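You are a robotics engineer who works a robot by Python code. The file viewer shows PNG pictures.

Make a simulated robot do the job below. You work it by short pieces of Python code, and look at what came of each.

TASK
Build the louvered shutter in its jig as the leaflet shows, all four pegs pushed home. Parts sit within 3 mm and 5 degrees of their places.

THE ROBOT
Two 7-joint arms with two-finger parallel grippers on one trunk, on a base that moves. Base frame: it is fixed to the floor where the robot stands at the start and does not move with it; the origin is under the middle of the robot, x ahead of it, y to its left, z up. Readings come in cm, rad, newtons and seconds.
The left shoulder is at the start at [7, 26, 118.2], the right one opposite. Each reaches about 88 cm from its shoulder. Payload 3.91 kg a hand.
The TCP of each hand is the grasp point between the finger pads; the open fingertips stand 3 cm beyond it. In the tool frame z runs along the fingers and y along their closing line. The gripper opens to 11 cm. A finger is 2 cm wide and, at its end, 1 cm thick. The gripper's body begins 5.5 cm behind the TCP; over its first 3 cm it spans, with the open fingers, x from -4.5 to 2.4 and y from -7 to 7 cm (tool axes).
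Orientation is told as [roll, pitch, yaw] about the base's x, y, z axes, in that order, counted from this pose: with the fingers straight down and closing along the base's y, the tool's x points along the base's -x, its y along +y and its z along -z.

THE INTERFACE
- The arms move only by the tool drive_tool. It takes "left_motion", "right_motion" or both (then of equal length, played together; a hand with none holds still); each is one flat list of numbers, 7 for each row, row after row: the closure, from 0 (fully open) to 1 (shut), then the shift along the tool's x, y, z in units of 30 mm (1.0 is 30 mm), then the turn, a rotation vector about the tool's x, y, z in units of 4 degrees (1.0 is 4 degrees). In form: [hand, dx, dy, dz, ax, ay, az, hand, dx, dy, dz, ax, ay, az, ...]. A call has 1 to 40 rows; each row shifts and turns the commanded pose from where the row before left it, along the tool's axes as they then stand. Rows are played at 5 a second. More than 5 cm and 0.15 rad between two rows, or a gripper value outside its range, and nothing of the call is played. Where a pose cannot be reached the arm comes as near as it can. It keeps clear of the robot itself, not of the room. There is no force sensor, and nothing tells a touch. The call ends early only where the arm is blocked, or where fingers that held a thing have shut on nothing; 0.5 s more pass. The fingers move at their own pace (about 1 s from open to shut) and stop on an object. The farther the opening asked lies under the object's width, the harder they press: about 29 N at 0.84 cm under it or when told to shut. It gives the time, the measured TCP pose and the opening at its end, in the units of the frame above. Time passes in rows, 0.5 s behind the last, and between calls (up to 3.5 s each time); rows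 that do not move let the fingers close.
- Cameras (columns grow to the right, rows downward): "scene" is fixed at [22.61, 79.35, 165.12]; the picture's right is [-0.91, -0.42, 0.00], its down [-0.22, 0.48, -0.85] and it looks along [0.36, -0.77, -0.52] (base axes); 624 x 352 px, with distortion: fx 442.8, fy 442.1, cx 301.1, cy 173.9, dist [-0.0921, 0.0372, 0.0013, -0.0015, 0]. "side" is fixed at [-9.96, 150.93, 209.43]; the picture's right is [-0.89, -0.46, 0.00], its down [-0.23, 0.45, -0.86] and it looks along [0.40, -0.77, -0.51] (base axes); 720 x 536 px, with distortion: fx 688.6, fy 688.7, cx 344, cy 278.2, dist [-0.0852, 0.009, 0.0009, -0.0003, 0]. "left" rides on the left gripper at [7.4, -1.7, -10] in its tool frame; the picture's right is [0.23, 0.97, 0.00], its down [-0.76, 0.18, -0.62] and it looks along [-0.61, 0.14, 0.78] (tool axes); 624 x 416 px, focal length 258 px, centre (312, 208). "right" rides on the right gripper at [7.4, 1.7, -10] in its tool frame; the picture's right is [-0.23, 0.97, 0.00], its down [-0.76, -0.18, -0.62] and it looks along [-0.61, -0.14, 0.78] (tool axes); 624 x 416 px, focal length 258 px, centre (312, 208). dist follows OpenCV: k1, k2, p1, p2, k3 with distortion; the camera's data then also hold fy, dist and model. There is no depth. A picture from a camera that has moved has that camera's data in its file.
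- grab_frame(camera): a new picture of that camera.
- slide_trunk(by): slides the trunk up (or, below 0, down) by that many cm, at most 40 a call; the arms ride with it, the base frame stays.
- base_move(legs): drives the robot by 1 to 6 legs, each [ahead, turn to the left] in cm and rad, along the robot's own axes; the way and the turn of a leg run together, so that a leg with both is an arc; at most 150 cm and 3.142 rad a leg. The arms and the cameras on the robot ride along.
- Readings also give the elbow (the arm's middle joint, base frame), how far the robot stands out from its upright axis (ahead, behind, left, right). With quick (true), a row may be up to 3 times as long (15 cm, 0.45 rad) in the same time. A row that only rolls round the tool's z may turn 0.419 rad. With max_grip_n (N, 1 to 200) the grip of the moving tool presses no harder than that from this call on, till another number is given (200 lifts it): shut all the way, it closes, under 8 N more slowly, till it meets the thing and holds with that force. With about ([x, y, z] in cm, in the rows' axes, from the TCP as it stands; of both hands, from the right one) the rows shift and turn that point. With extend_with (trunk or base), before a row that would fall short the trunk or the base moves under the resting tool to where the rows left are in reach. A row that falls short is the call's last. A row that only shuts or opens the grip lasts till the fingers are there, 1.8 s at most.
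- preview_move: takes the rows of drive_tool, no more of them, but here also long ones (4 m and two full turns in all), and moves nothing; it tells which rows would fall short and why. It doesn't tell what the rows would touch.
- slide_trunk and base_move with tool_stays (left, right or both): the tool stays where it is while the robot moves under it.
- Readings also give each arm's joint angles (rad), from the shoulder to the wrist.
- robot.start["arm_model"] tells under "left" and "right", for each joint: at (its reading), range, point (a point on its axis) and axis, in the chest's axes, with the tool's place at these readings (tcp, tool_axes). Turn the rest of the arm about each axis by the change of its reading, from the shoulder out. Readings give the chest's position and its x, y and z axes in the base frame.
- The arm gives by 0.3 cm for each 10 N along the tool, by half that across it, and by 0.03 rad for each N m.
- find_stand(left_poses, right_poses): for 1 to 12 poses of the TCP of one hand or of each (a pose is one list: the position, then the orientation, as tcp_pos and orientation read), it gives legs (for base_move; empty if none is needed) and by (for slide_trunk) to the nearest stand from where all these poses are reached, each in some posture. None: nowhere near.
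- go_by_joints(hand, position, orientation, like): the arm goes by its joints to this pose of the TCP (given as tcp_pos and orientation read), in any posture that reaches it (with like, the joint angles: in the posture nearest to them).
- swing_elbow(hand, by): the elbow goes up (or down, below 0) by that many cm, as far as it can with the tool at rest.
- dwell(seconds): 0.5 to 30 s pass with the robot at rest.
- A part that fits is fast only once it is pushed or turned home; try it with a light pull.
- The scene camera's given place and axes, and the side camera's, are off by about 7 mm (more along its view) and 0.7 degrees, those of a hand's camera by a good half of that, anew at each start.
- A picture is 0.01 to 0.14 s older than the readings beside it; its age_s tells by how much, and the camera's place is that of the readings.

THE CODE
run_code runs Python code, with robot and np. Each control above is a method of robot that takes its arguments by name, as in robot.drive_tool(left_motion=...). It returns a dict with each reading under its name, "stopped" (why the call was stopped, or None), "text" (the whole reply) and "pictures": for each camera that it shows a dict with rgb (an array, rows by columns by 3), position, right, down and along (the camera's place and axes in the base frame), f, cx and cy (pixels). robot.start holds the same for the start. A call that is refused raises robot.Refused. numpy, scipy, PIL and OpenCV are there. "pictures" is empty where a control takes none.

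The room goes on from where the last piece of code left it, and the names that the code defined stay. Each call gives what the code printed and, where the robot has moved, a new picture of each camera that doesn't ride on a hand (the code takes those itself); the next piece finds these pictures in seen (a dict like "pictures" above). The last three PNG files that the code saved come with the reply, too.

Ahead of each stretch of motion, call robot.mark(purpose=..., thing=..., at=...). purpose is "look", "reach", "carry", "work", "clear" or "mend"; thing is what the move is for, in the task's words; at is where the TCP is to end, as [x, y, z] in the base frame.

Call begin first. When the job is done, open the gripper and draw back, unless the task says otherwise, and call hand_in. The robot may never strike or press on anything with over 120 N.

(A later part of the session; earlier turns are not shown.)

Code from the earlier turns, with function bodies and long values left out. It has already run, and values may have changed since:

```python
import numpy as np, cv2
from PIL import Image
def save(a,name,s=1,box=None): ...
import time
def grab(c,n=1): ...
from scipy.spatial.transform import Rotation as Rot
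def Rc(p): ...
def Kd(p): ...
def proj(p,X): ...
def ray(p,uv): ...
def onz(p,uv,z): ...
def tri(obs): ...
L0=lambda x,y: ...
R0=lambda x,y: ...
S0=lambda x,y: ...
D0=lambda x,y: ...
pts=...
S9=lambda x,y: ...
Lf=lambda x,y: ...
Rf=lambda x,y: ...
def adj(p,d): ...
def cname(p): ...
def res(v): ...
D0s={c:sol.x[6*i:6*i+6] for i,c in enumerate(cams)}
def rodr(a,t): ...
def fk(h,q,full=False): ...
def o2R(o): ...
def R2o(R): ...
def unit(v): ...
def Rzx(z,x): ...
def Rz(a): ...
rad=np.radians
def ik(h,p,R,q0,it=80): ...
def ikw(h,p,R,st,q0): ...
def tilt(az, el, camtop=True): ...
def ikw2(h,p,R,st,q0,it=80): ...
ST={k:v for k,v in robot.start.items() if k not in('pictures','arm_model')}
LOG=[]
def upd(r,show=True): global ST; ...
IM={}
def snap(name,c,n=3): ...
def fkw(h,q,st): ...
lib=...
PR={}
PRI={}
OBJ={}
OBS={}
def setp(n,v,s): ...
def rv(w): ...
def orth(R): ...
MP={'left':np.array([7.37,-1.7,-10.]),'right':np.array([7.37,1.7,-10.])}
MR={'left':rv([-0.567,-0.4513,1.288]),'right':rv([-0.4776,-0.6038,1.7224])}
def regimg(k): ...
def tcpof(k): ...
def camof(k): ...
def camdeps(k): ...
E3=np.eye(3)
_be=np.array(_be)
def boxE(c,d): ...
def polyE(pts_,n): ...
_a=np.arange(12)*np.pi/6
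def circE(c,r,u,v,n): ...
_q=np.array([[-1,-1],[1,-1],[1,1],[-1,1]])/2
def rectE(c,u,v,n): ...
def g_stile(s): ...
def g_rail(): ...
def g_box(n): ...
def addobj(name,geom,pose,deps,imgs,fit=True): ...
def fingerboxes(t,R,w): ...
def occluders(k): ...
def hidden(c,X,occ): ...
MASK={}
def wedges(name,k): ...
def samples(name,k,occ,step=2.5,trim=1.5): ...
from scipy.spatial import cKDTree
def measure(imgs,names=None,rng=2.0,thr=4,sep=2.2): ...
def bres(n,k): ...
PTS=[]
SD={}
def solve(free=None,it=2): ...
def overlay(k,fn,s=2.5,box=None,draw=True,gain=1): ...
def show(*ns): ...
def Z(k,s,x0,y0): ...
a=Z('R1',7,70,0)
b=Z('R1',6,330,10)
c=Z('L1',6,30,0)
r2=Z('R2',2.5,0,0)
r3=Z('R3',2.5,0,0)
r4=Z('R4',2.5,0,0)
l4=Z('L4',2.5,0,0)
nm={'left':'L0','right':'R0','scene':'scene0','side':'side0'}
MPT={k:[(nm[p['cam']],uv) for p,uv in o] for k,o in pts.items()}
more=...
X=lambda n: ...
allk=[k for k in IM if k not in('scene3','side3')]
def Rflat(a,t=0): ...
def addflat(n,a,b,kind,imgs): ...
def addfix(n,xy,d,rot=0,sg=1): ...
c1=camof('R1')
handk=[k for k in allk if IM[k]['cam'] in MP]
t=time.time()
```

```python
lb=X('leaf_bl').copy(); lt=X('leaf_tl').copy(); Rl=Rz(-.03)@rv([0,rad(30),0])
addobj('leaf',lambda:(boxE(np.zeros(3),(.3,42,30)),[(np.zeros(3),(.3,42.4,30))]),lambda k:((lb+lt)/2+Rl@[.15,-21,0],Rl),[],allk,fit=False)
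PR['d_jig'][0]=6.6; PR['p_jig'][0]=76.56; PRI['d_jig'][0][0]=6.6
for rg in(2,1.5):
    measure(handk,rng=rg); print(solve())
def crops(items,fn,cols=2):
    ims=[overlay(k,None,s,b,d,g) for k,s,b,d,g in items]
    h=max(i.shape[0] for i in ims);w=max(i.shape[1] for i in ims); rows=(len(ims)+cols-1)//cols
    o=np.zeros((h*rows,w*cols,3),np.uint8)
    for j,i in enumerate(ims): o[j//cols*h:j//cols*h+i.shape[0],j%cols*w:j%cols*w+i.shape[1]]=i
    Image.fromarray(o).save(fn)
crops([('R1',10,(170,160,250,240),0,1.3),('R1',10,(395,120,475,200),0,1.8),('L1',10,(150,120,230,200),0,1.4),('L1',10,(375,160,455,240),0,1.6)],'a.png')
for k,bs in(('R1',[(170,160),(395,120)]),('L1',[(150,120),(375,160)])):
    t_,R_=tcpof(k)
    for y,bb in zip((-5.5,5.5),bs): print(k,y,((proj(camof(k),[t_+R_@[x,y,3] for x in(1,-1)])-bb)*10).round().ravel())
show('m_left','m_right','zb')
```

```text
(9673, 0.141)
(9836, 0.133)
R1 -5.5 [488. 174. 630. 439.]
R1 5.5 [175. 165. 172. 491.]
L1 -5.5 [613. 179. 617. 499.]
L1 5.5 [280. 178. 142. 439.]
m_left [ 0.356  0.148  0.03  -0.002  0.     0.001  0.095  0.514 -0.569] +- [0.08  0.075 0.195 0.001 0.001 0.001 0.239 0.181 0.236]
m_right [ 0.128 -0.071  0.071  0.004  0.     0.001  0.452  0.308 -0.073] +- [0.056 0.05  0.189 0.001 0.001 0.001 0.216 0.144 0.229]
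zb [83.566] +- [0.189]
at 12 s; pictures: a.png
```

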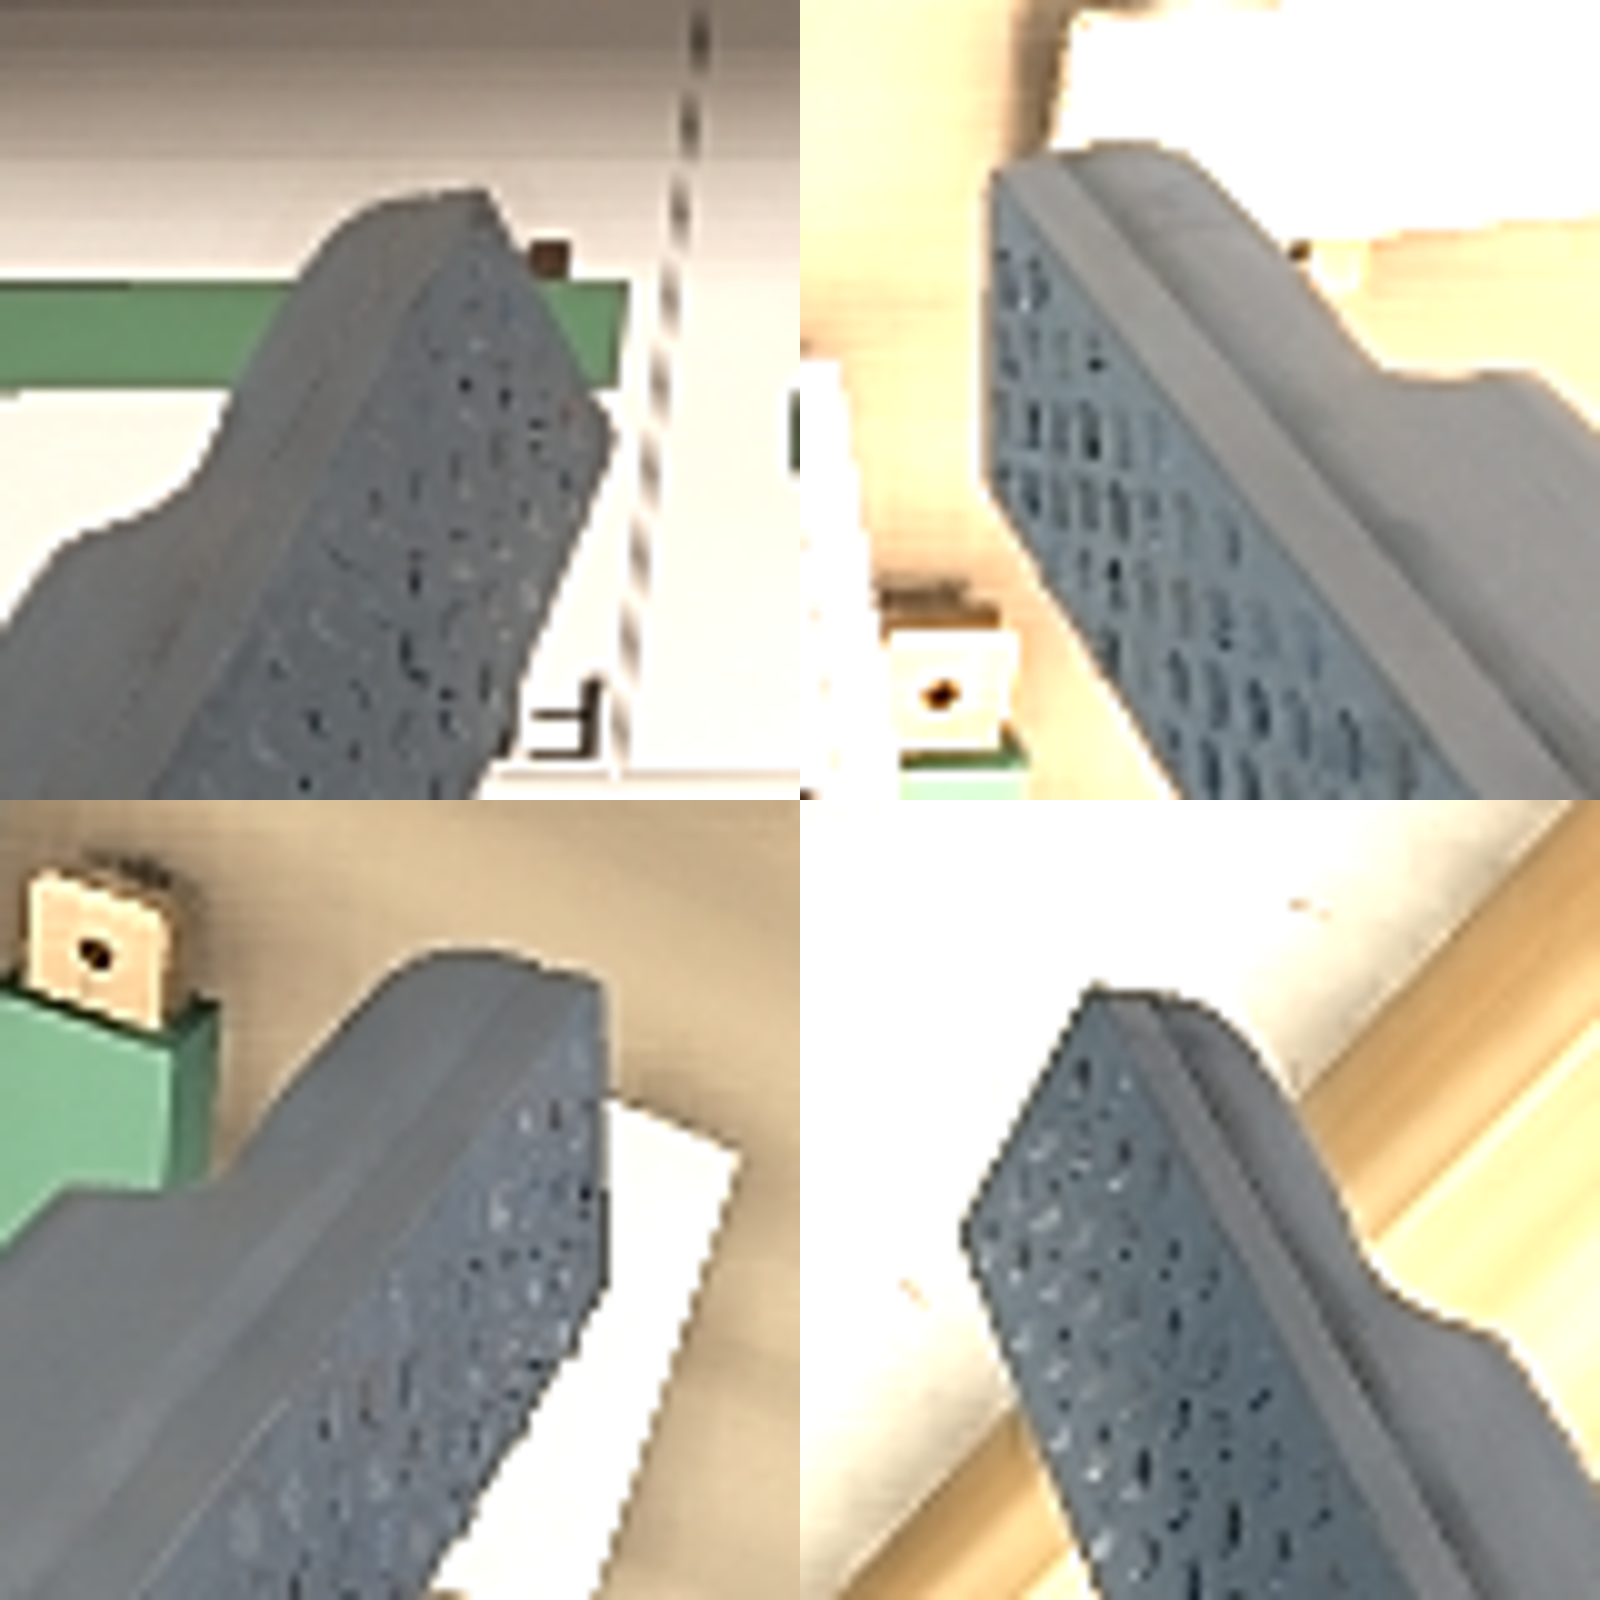

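```python
setp('pad',[.95],.1)
FT={'R1':[((170,160),-5.5,(487,186),(617,432)),((395,120),5.5,(186,174),(182,486))],'L1':[((150,120),-5.5,(603,183),(609,490)),((375,160),5.5,(291,182),(159,433))]}
def ftres(k):
    t_,R_=tcpof(k); r=[]
    for bb,y,u1,u2 in FT[k]:
        r+=list((proj(camof(k),[t_+R_@[x*PR['pad'][0],y,3] for x in(1,-1)])-bb-np.array([u1,u2])/10).ravel())
    return np.array(r)
for k in FT: PTS.append((['pad','m_'+IM[k]['cam']],lambda k=k:ftres(k),.35))
measure(handk,rng=1.5); print(solve()); show('m_left','m_right','zb','pad','p_bot','p_railA','d_rail','d_stile'); print(ftres('R1'),ftres('L1'))
lib2=r'''
from scipy.spatial.transform import Slerp
from scipy.ndimage import gaussian_filter1d
CMD={};GRIP={'left':0.,'right':0.}
def meas(h): return np.array(ST[h+'_tcp_pos']),o2R(ST[h+'_orientation'])
def clo(w): return float(np.clip(1-w/11,0,1))
def lg(R): return Rot.from_matrix(R).as_rotvec()
def plan(h,wps,blend=0.7):
    # wps: (pos,R,width or None,cm per row)
    p,R=CMD[h]; g=GRIP[h]; ts=[0];ps=[p];qs=[R];gs=[g]
    for w in wps:
        p1=np.array(w[0],float);R1=w[1];g1=g if w[2] is None else clo(w[2]); v=w[3] if len(w)>3 else 3.5
        ts.append(ts[-1]+max(np.linalg.norm(p1-p)/v,np.linalg.norm(lg(R.T@R1))/.125,.6)); p,R,g=p1,R1,g1; ps.append(p);qs.append(R);gs.append(g)
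    pad=2.2*blend; t=np.clip(np.arange(-pad,ts[-1]+pad,.05),0,ts[-1]); ps=np.array(ps)
    Y=np.c_[np.array([np.interp(t,ts,ps[:,i]) for i in range(3)]).T,Slerp(ts,Rot.from_matrix(qs))(t).as_matrix().reshape(-1,9),np.interp(t,ts,gs)]
    Y0=Y.copy(); Y=gaussian_filter1d(Y,blend/.05,axis=0,mode='nearest',truncate=2.2); Y[0]=Y0[0];Y[-1]=Y0[-1]
    n=int(np.ceil(len(t)*.05)); ix=np.round(np.linspace(0,len(t)-1,n+1)).astype(int)[1:]
    return [(y[:3],orth(y[3:12].reshape(3,3)),float(np.clip(y[12],0,1))) for y in Y[ix]]
def torows(h,path):
    p,R=CMD[h]; rows=[]
    for p1,R1,g in path:
        rows.append([g,*(R.T@(p1-p)/3),*(lg(R.T@R1)/rad(4))]); p,R=p1,R1
    return rows
def paths(blend=.7,**hw):
    ph={h:plan(h,w,blend) for h,w in hw.items() if w}; n=max(len(v) for v in ph.values())
    return {h:v+[v[-1]]*(n-len(v)) for h,v in ph.items()}
def stnow():
    c=ST['chest position'];a=ST['chest axes'][0]; return (c[0],c[1],np.arctan2(a[1],a[0]),c[2])
def check(left=None,right=None,blend=.7,sim=True):
    ph=paths(blend,left=left,right=right); n=len(list(ph.values())[0]); s=int(np.ceil(n/40))
    print(n,'rows;',robot.preview_move(**{h+'_motion':[float(x) for r in torows(h,v[::-1][::s][::-1]) for x in r] for h,v in ph.items()})['text'])
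    if sim:
        for h,v in ph.items():
            q=np.array(ST[h+'_joint angles'])
            for i,(p,R,g) in enumerate(v):
                q,e,mg,pp=ikw(h,p,R,stnow(),q) if 0 else ikm(h,p,R,q)
                if i%6==5 or i==n-1: print(h,i,p.round(1),q.round(2),'e%.3f m%.2f'%(e,mg),'elbow',pp[3].round(0),'wrist',pp[4].round(0))
def ikm(h,p,R,q):
    st=stnow();C=Rz(st[2]); c=np.array([st[0],st[1],st[3]]); q,e,mg,pp=ik(h,C.T@(p-c),C.T@R,q,it=9); return q,e,mg,pp@C.T+c
def report(hs):
    for h in hs:
        p,R=meas(h); print(h,'tcp',p,'err',p-CMD[h][0],'rot',lg(R@CMD[h][1].T),'w',ST[h+'_gripper_width'],'q',ST[h+'_joint angles'],'elbow',ST[h+'_elbow'])
    print('t',ST['time'],'chest',ST['chest position'])
def play(ph,**kw):
    n=len(list(ph.values())[0])
    for i in range(0,n,40):
        r=upd(robot.drive_tool(**{h+'_motion':[float(x) for r in torows(h,v[i:i+40]) for x in r] for h,v in ph.items()},**kw),False)
        for h,v in ph.items(): e=v[i:i+40][-1]; CMD[h]=(e[0],e[1]); GRIP[h]=e[2]
        LOG[-1]['cmd']=dict(CMD)
        if r['stopped']:
            print('STOPPED',r['text']); report(ph)
            for h in ph: CMD[h]=meas(h)
            raise RuntimeError('stopped')
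    report(ph); return r
def move(left=None,right=None,blend=.7,**kw): return play(paths(blend,left=left,right=right),**kw)
def grip(h,w,**kw): return play({h:[(*CMD[h],clo(w))]},**kw)
def shot(name,c,n=3):
    snap(name,c,n); regimg(name); IM[name]['cmd']=dict(CMD)
    for o in OBJ.values():
        if o['live']: o['imgs'].append(name)
UP=np.array([0,0,1.])
'''
open('lib2.py','w').write(lib2); exec(lib2)
CMD['right']=tcpof('R4'); CMD['left']=tcpof('L4'); print(CMD)
pA,RA=OBJ['railA']['pose'](None); aA=RA[:,2]
RgA=tilt(np.degrees(PR['p_railA'][2])+180,67,False)
# lowest fingertip corner 0.25 above the board
def grasp_at(c,R,zlow):
    zt=zlow+abs(R[2,0])*1.0-3*R[2,2]; return c+R[:,2]*(zt-c[2])/R[2,2]
gA=grasp_at(pA+0.3*aA,RgA,PR['zb'][0]+.25); print(pA,gA)
check(right=[(gA-RgA[:,2]*5.5,RgA,5.4)])
```

```text
(9853, 0.132)
m_left [ 0.242  0.155  0.176 -0.001  0.     0.001 -0.042  0.498 -0.644] +- [0.022 0.021 0.028 0.001 0.001 0.001 0.211 0.172 0.213]
m_right [ 0.075 -0.086  0.19   0.005  0.     0.002  0.4    0.283 -0.154] +- [0.019 0.018 0.026 0.001 0.001 0.001 0.198 0.138 0.217]
zb [83.507] +- [0.053]
pad [0.942] +- [0.008]
p_bot [ 76.574 -39.479  89.845  -0.032] +- [0.038 0.038 0.049 0.001]
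p_railA [ 65.002 -45.177  -1.207] +- [0.039 0.04  0.001]
d_rail [10.92   3.354  2.284  2.363  2.42   1.13   1.22   0.292] +- [0.018 0.009 0.015 0.013 0.01  0.019 0.008 0.003]
d_stile [25.868  3.576  3.26  10.449  2.381  1.197  3.298  0.697  3.936  0.888  1.106  0.306] +- [0.03  0.008 0.015 0.013 0.018 0.012 0.005 0.003 0.011 0.006 0.012 0.006]
[-0.133 -0.081  0.338  0.415 -0.155  0.018 -0.06  -0.2  ] [ 0.11  -0.016  0.029 -0.149 -0.074  0.267 -0.085 -0.028]
{'right': (array([ 61.624, -44.343, 109.991]), array([[ 0.337, -0.937, -0.09 ],
       [-0.904, -0.349,  0.248],
       [-0.264, -0.002, -0.965]])), 'left': (array([ 64.715,  -9.561, 135.162]), array([[-0.947,  0.322,  0.   ],
       [ 0.322,  0.947,  0.001],
       [-0.   ,  0.001, -1.   ]]))}
[ 65.002 -45.177  84.648] [ 65.449 -46.354  86.909]
9 rows; every row is in reach
right 5 [ 65.1 -47.4  96.4] [ 1.62  0.54 -2.16  1.06 -1.13  0.67 -0.13] e0.000 m0.34 elbow [ 46. -51. 131.] wrist [ 67. -51. 121.]
right 8 [ 66.2 -48.4  92. ] [ 1.5   0.42 -2.24  0.76 -1.11  0.82 -0.26] e0.000 m0.32 elbow [ 49. -47. 127.] wrist [ 69. -52. 116.]
at 12 s; pictures: scene, side
```

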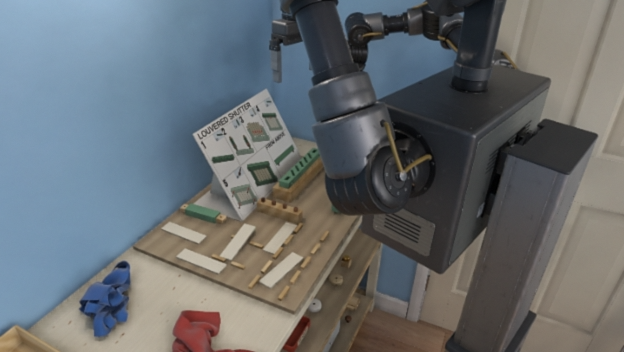

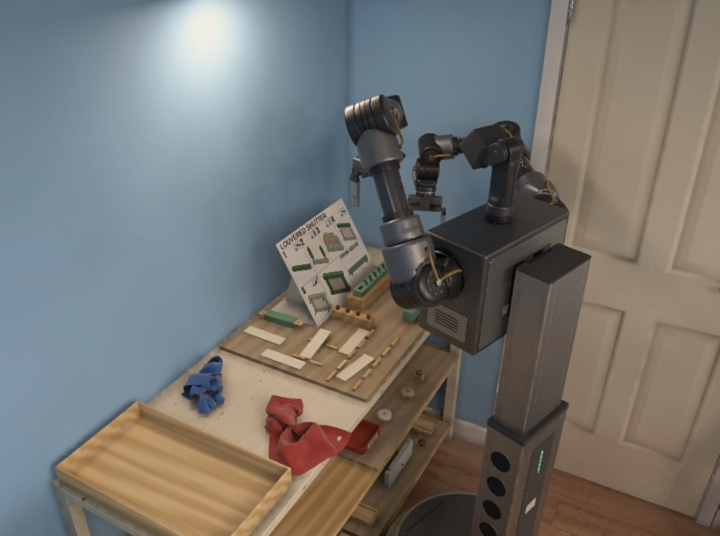

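```python
robot.mark(purpose='reach',thing='rail',at=gA.tolist())
move(right=[(gA-RgA[:,2]*5.5,RgA,5.4)])
shot('R5','right'); 
for rg in(3,2,1.5): measure(['R5'],rng=rg); print(solve(['n_R5']))
show('n_R5'); print(tcpof('R5')[0]-CMD['right'][0],IM['R5']['pc']-CMD['right'][0])
overlay('R5','a.png')
```

```text
right tcp [ 66.3  -48.19  92.18] err [0.087 0.173 0.208] rot [-0.002 -0.005  0.   ] w 5.48 q [1.513, 0.422, -2.283, 0.794, -1.051, 0.84, -0.211] elbow [48.24, -47.59, 127.13]
t 14.4 chest [21.13, 3.43, 131.18]
(951, 0.491)
(931, 0.332)
(911, 0.283)
n_R5 [ 0.081  0.015 -0.099 -0.    -0.001 -0.   ] +- [0.004 0.003 0.003 0.    0.    0.   ]
[0.096 0.239 0.108] [-0.056  0.274  0.206]
at 14 s; pictures: scene, side, a.png
```

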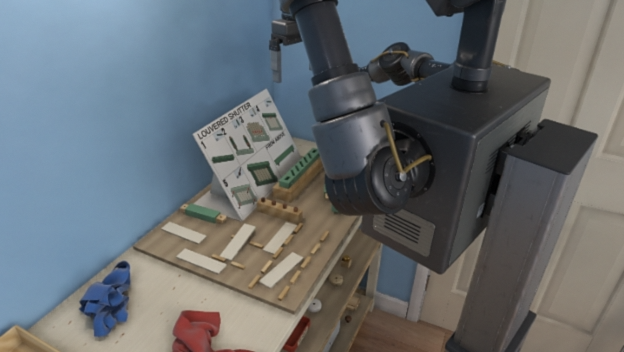

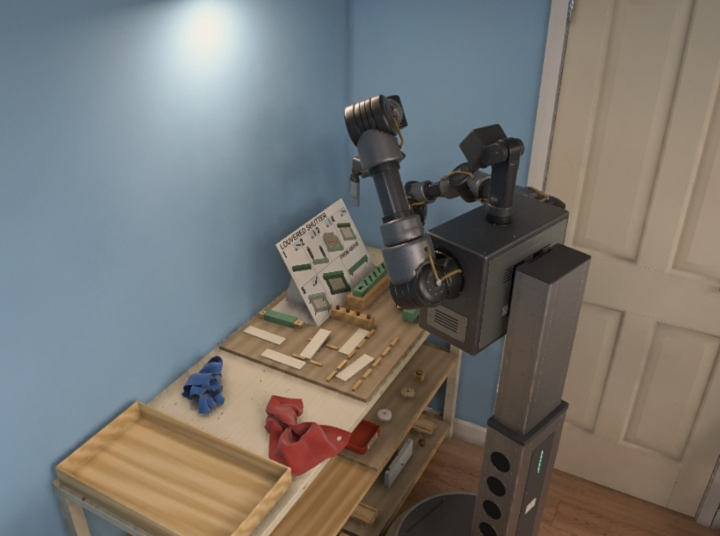

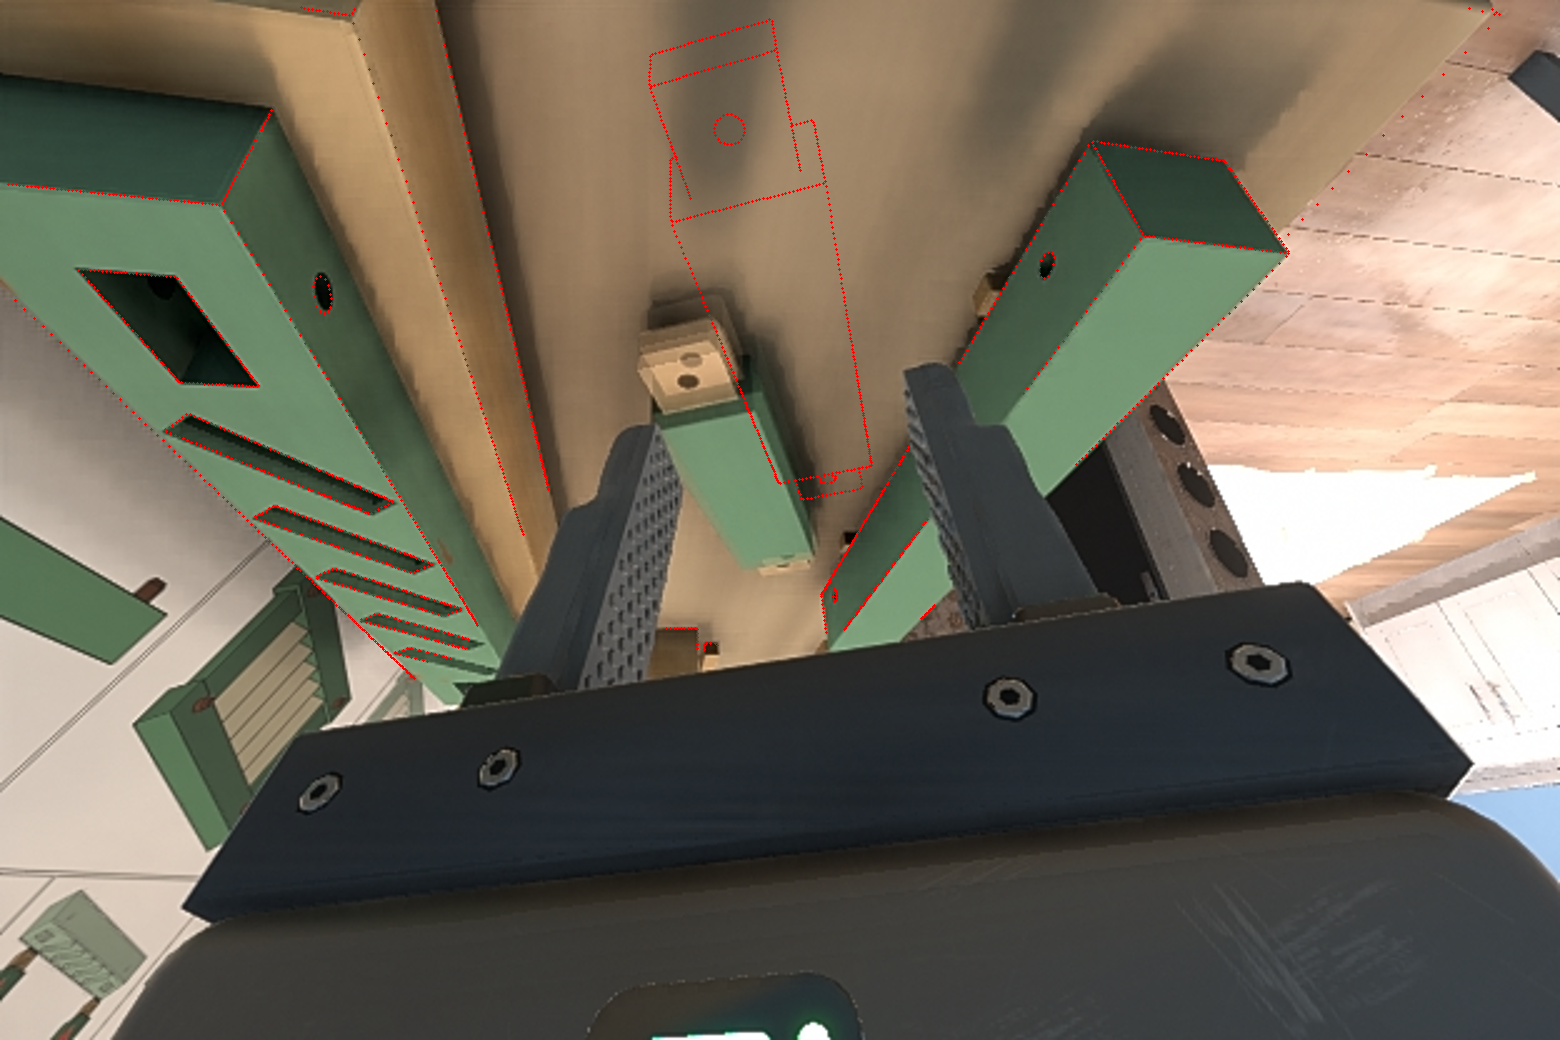

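```python
OBJ['railA']['imgs'].remove('R5'); OBJ['railA']['live']=False; OBS.pop(('railA','R5'),None)
f1=grab('right',1); f2=grab('right',1); print(np.abs(cv2.GaussianBlur(f1['rgb']-f2['rgb'],(0,0),1.5)).max(), f1['position'],f2['position'],IM['R5']['position'])
shot('R6','right'); shot('L6','left')
overlay('R6','a.png');overlay('L6','b.png',4,(60,0,460,220))
```

```text
1.915471000563331 [ 68.35 -58.68  98.52] [ 68.35 -58.68  98.52] [ 68.35 -58.68  98.52]
at 14 s; pictures: a.png, b.png
```

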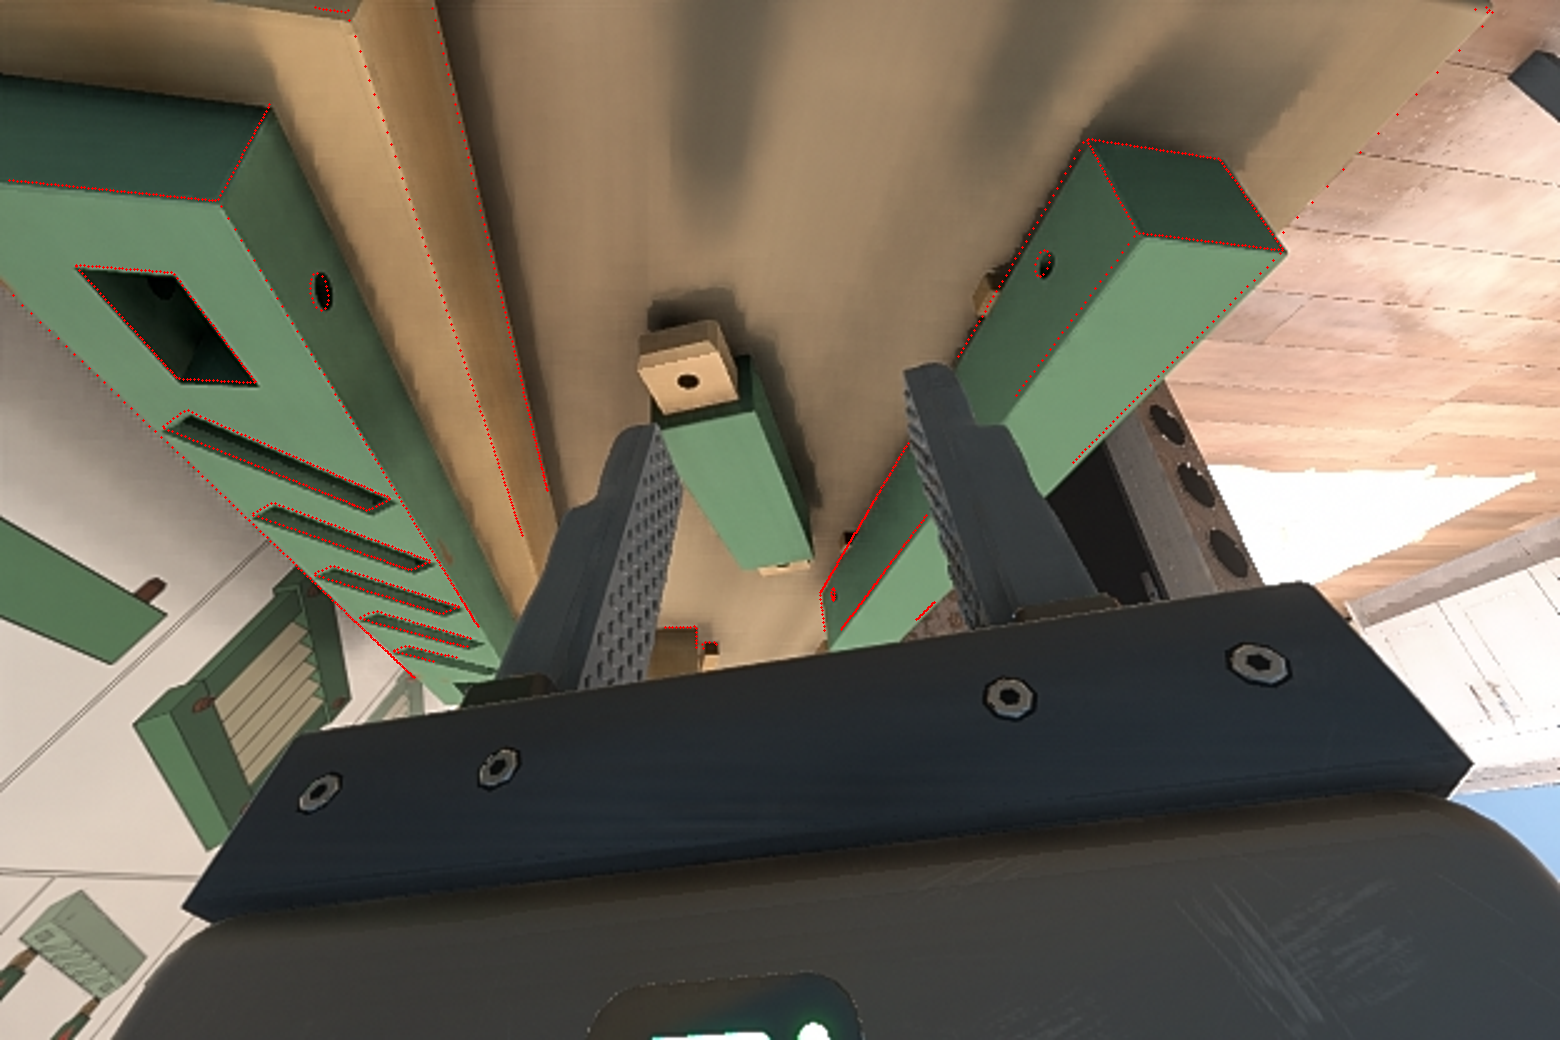

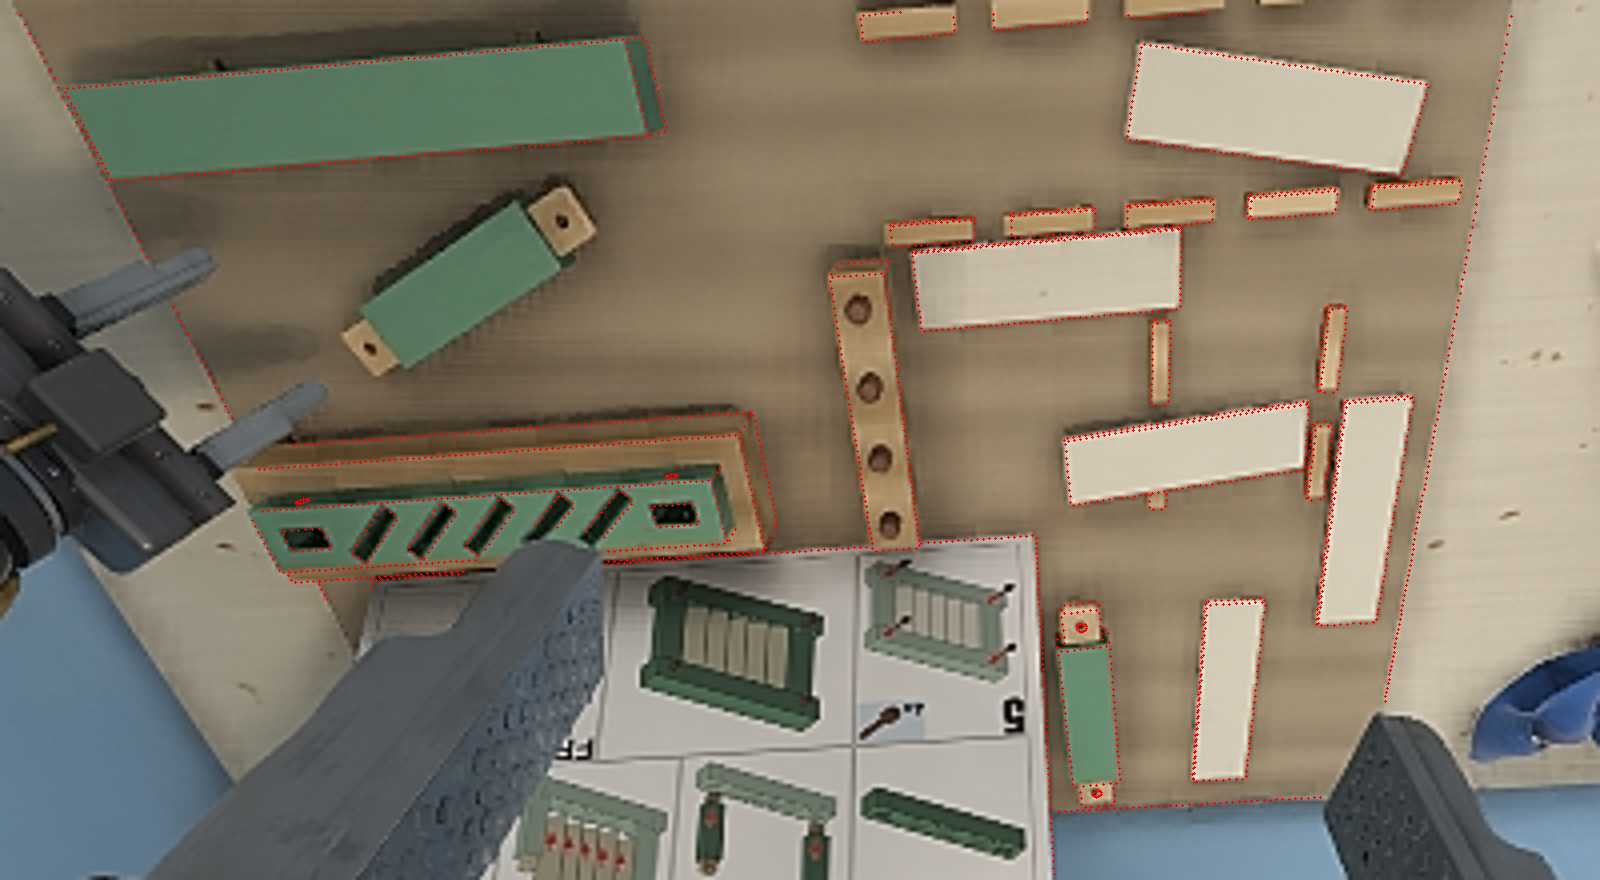

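```python
def grab(c,n=1):
    acc=None
    if n>1: robot.grab_frame(camera=c)
    for i in range(n):
        p=robot.grab_frame(camera=c)['pictures'][c]
        acc=p['rgb'].astype(float) if acc is None else acc+p['rgb']
    p=dict(p); p['rgb']=(acc/n).astype(np.float32); return p
def dropimg(k):
    for n,o in OBJ.items():
        if k in o['imgs']: o['imgs'].remove(k)
        OBS.pop((n,k),None)
dropimg('R5'); PR.pop('n_R5')
def g_rail():
    L,W,T,tl,tw,tt,hz,hr=PR['d_rail']; ch=.15
    bx=[(np.zeros(3),(T,W,L))]; e=[boxE(*bx[0])]
    for s in(-1,1):
        b=(np.array([0,0,s*(L+tl-ch)/2]),(tt,tw,tl-ch)); bx.append(b); ee=boxE(*b); e.append(ee[(ee[:,2,2]*s>=0)&(ee[:,3,2]*s>=0)])
        ee=rectE([0,0,s*(L/2+tl)],[tt-2*ch,0,0],[0,tw-2*ch,0],[0,0,s]); ee[:,3]=np.array([[0,-1,s],[1,0,s],[0,1,s],[-1,0,s]])*.707; e.append(ee)
        for x in(-1,1): e.append(circE([x*tt/2,0,s*(L/2+hz)],hr,E3[1],E3[2],[x,0,0]))
    return np.concatenate(e),bx
OBJ['railA']['geom']=OBJ['railB']['geom']=g_rail
addflat('railA2',onz(camof('L6'),(60+563/4,222/4),85.2)[0],onz(camof('R6'),(688/2.5,381/2.5),85.2)[0],'rail',['R6','L6'])
handk+=['R6','L6']; PR['d_rail'][3]=2.45
PRI['n_L6'][1][:]*=5
for rg in(3,2): measure(['R6','L6'],rng=rg); print(solve(['n_R6','n_L6','p_railA2']))
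for rg in(2,1.5): measure(handk,rng=rg); print(solve())
show('m_left','m_right','zb','p_bot','p_railA2','d_rail','d_stile','n_R6')
pA,RA=OBJ['railA2']['pose'](None); aA=RA[:,2]
RgA=tilt(np.degrees(PR['p_railA2'][2])+180,67,False)
gA=grasp_at(pA+0.3*aA,RgA,PR['zb'][0]+.25); print(pA,gA)
print(tcpof('R6')[0]-CMD['right'][0],lg(tcpof('R6')[1]@CMD['right'][1].T))
overlay('R6','a.png',3,(0,0,540,300))
```

```text
(2537, 0.338)
(2151, 0.228)
(12018, 0.146)
(11988, 0.135)
m_left [ 0.23   0.176  0.17  -0.002 -0.001  0.002 -0.224  0.589 -0.308] +- [0.022 0.02  0.028 0.001 0.001 0.001 0.203 0.156 0.196]
m_right [ 0.059 -0.081  0.209  0.004 -0.001  0.002  0.04   0.195 -0.02 ] +- [0.018 0.017 0.025 0.001 0.001 0.001 0.171 0.111 0.198]
zb [83.514] +- [0.044]
p_bot [ 76.528 -39.517  89.874  -0.032] +- [0.033 0.032 0.041 0.001]
p_railA2 [ 65.577 -37.976  -1.206] +- [0.03  0.031 0.001]
d_rail [10.885  3.341  2.361  2.311  2.404  1.255  1.225  0.294] +- [0.015 0.007 0.01  0.009 0.007 0.011 0.007 0.002]
d_stile [25.884  3.569  3.309 10.464  2.4    1.202  3.289  0.696  3.968  0.902  1.156  0.308] +- [0.024 0.006 0.009 0.01  0.009 0.007 0.004 0.003 0.009 0.005 0.007 0.003]
n_R6 [ 0.047 -0.023 -0.072 -0.    -0.001  0.   ] +- [0.035 0.04  0.035 0.001 0.001 0.001]
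[ 65.577 -37.976  84.695] [ 66.021 -39.138  86.917]
[0.062 0.2   0.135] [-0.    -0.003  0.001]
at 14 s; pictures: a.png
```

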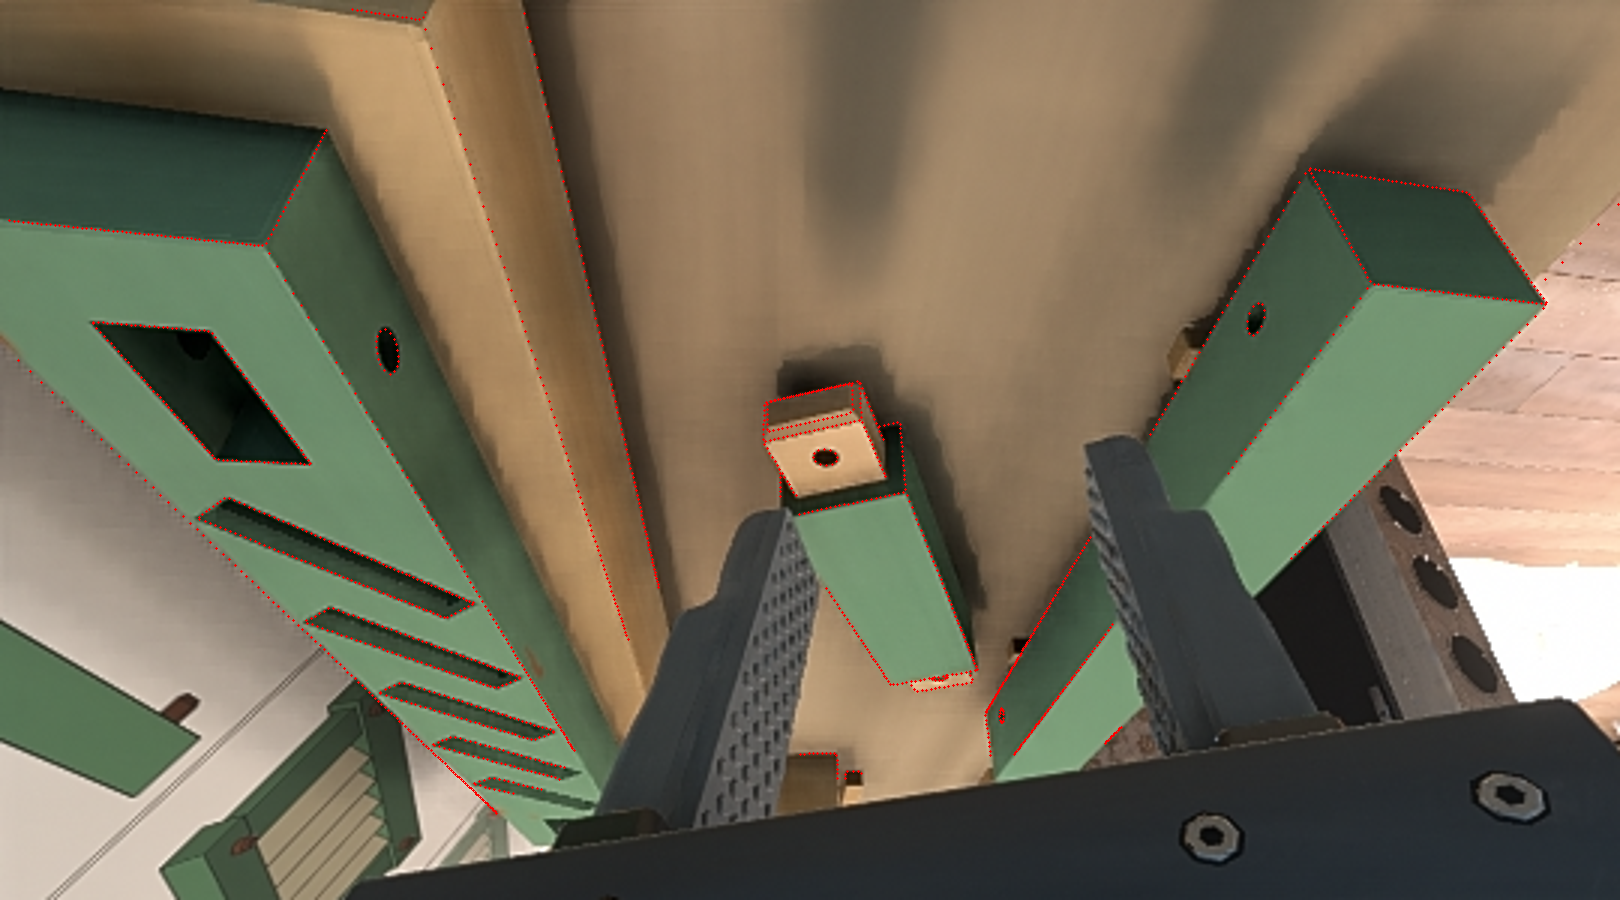

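```python
def loc(k,extra=(),rs=(3,2,1.5)):
    ks=[k] if isinstance(k,str) else list(k)
    for rg in rs: measure(ks,rng=rg); s=solve(['n_'+x for x in ks]+list(extra))
    for k in ks:
        h=IM[k]['cam']; t,R=tcpof(k); c=IM[k]['cmd'][h]
        print(k,s,'vis-read',PR['n_'+k][:3],'vis-cmd',t-c[0],lg(R@c[1].T))
        if k not in handk: handk.append(k)
    show(*extra)
off=np.array([.04,.12,.08])
robot.mark(purpose='reach',thing='rail',at=gA.tolist())
move(right=[(gA-off-RgA[:,2]*4.2,RgA,5.4,3),(gA-off,RgA,5.4,1.8)])
shot('R7','right'); loc('R7'); overlay('R7','a.png')
```

```text
right tcp [ 66.13 -39.18  86.8 ] err [ 0.149  0.078 -0.037] rot [-0.001 -0.001 -0.002] w 5.48 q [1.405, 0.422, -2.073, 1.009, -1.007, 0.557, -0.021] elbow [48.08, -46.87, 123.61]
t 16.3 chest [21.03, 3.61, 131.28]
R7 (472, 0.353) vis-read [-0.023 -0.144  0.084] vis-cmd [ 0.034 -0.087  0.01 ] [-0.007 -0.005  0.002]
at 16 s; pictures: scene, side, a.png
```

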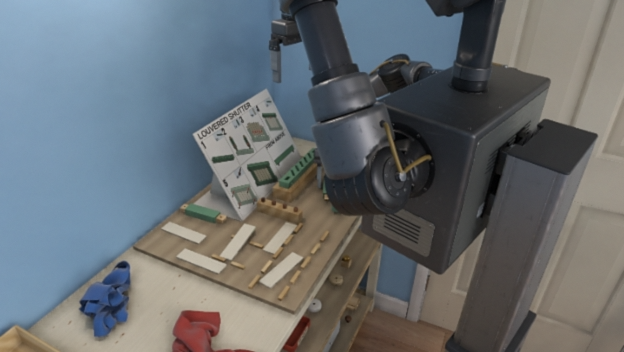

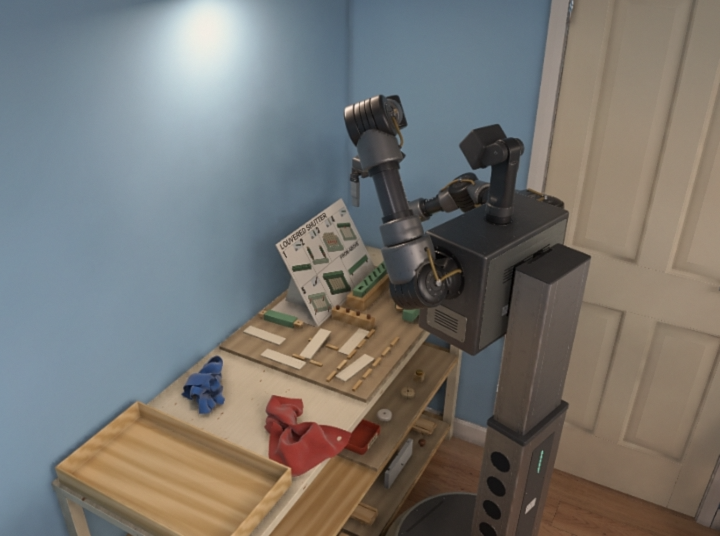

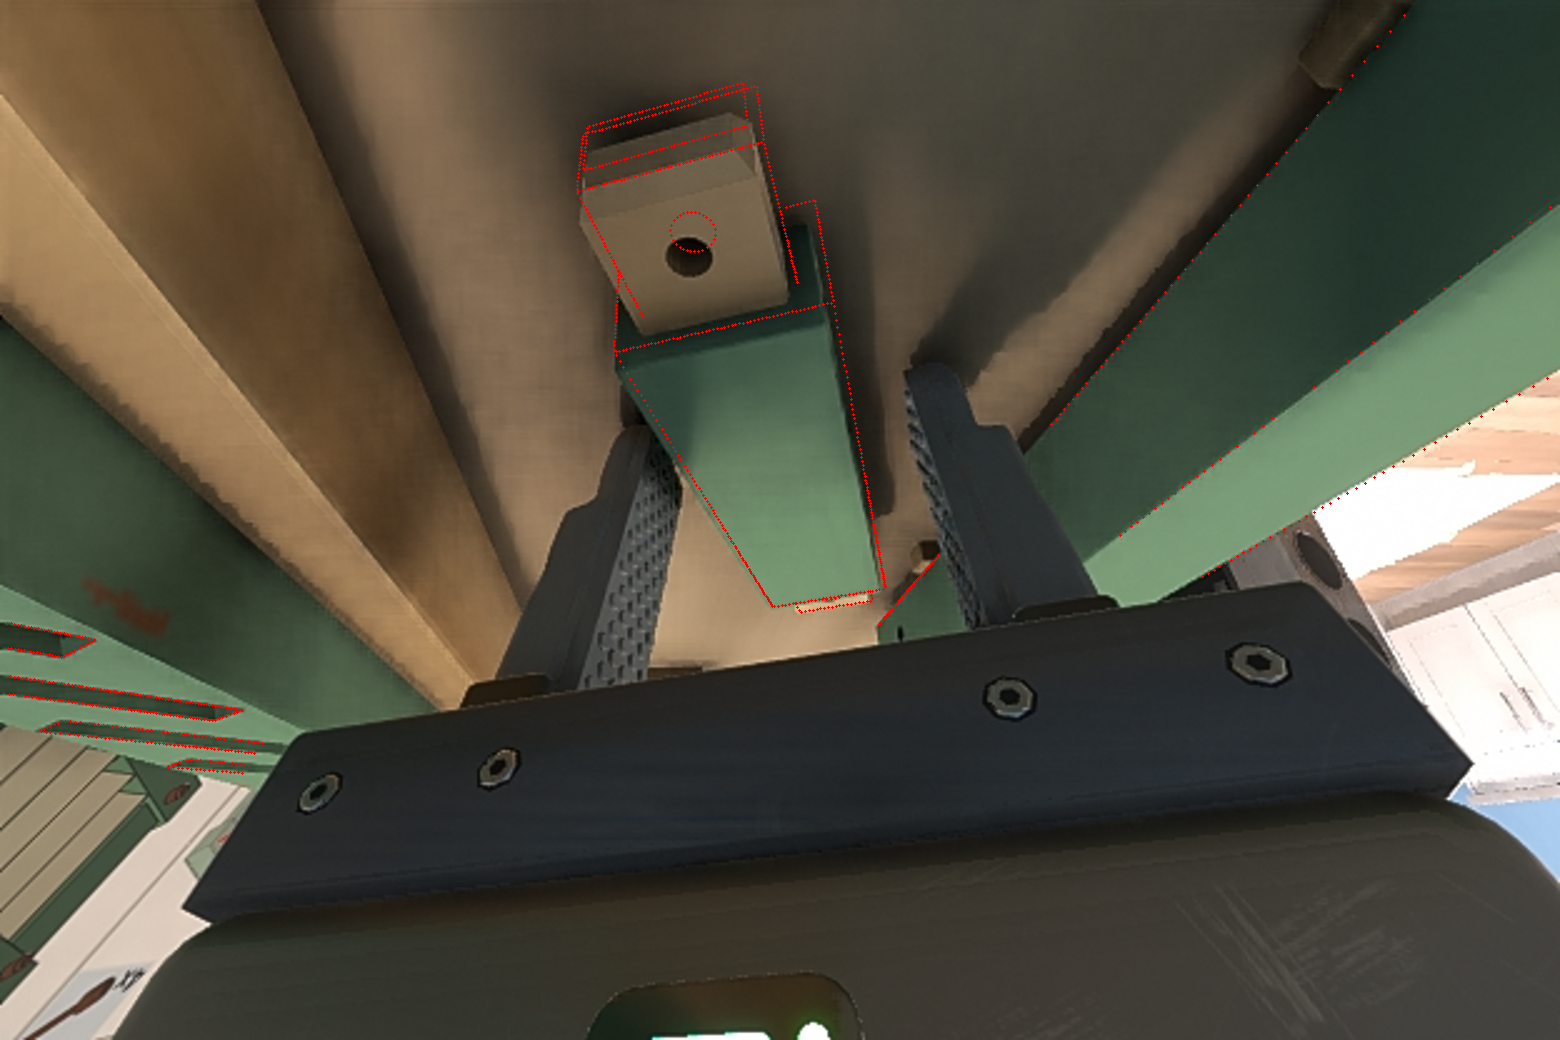

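```python
def hint(k,n,local,uv,sig=.5):
    def f():
        p,R=OBJ[n]['pose'](k); return proj(camof(k),p+R@np.array(local))[0]-np.array(uv)
    return (list(dict.fromkeys(OBJ[n]['deps']+camdeps(k))),f,sig)
def prefit(hints,free):
    global PTS,OBS
    sp,so=PTS,OBS; PTS=hints; OBS={}
    try: print('prefit',solve(free,4))
    finally: PTS,OBS=sp,so
PR['n_R7'][:]=0
prefit([hint('R7','railA2',[.6,0,6.67],(689/2.5,257/2.5))],['n_R7']); loc('R7')
overlay('R7','a.png',3,(0,0,540,300))
grip('right',0)
OBJ['railA2']['live']=False
def addheld(n,h,geom,dims,pose_w,tcp,sig=(.3,.3,.3,.04,.04,.04)):
    t,R=tcp; pl=R.T@(pose_w[0]-t); Rl=R.T@pose_w[1]; setp('h_'+n,np.zeros(6),sig)
    def local(): v=PR['h_'+n]; return pl+v[:3],rv(v[3:])@Rl
    def pose(k):
        t,R=tcpof(k if IM[k]['cam']==h else h[0].upper()+k[1:]); a,b=local(); return t+R@a,R@b
    addobj(n,geom,pose,[dims,'h_'+n],[]); OBJ[n]['local']=local; OBJ[n]['hand']=h
addheld('railAh','right',g_rail,'d_rail',OBJ['railA2']['pose'](None),tcpof('R7'))
shot('R8','right'); PR['n_R8'][:3]=tcpof('R7')[0]-IM['R8']['p0']
loc('R8',['h_railAh'],(6,4,3,2,1.5)); print(OBJ['railAh']['local']())
overlay('R8','b.png',3,(0,0,540,300))
```

```text
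prefit (2, 0.334)
R7 (389, 0.777) vis-read [-0.051 -0.343 -0.142] vis-cmd [ 0.006 -0.286 -0.215] [-0.004  0.006  0.004]
right tcp [ 65.95 -39.3   86.85] err [-0.031 -0.042  0.013] rot [-0.001 -0.002 -0.003] w 3.33 q [1.405, 0.422, -2.073, 1.007, -1.007, 0.559, -0.023] elbow [48.02, -46.62, 123.76]
t 17.1 chest [21.02, 3.63, 131.28]
R8 (411, 0.397) vis-read [ 0.093 -0.389 -0.088] vis-cmd [ 0.06  -0.354 -0.042] [-0.01   0.011 -0.001]
h_railAh [-0.016  0.21   0.276 -0.011  0.005  0.011] +- [0.009 0.007 0.015 0.004 0.001 0.002]
(array([-0.749,  0.013,  2.675]), array([[-0.394, -0.012,  0.919],
       [-0.007,  1.   ,  0.01 ],
       [-0.919, -0.003, -0.394]]))
at 17 s; pictures: scene, side, a.png, b.png
```

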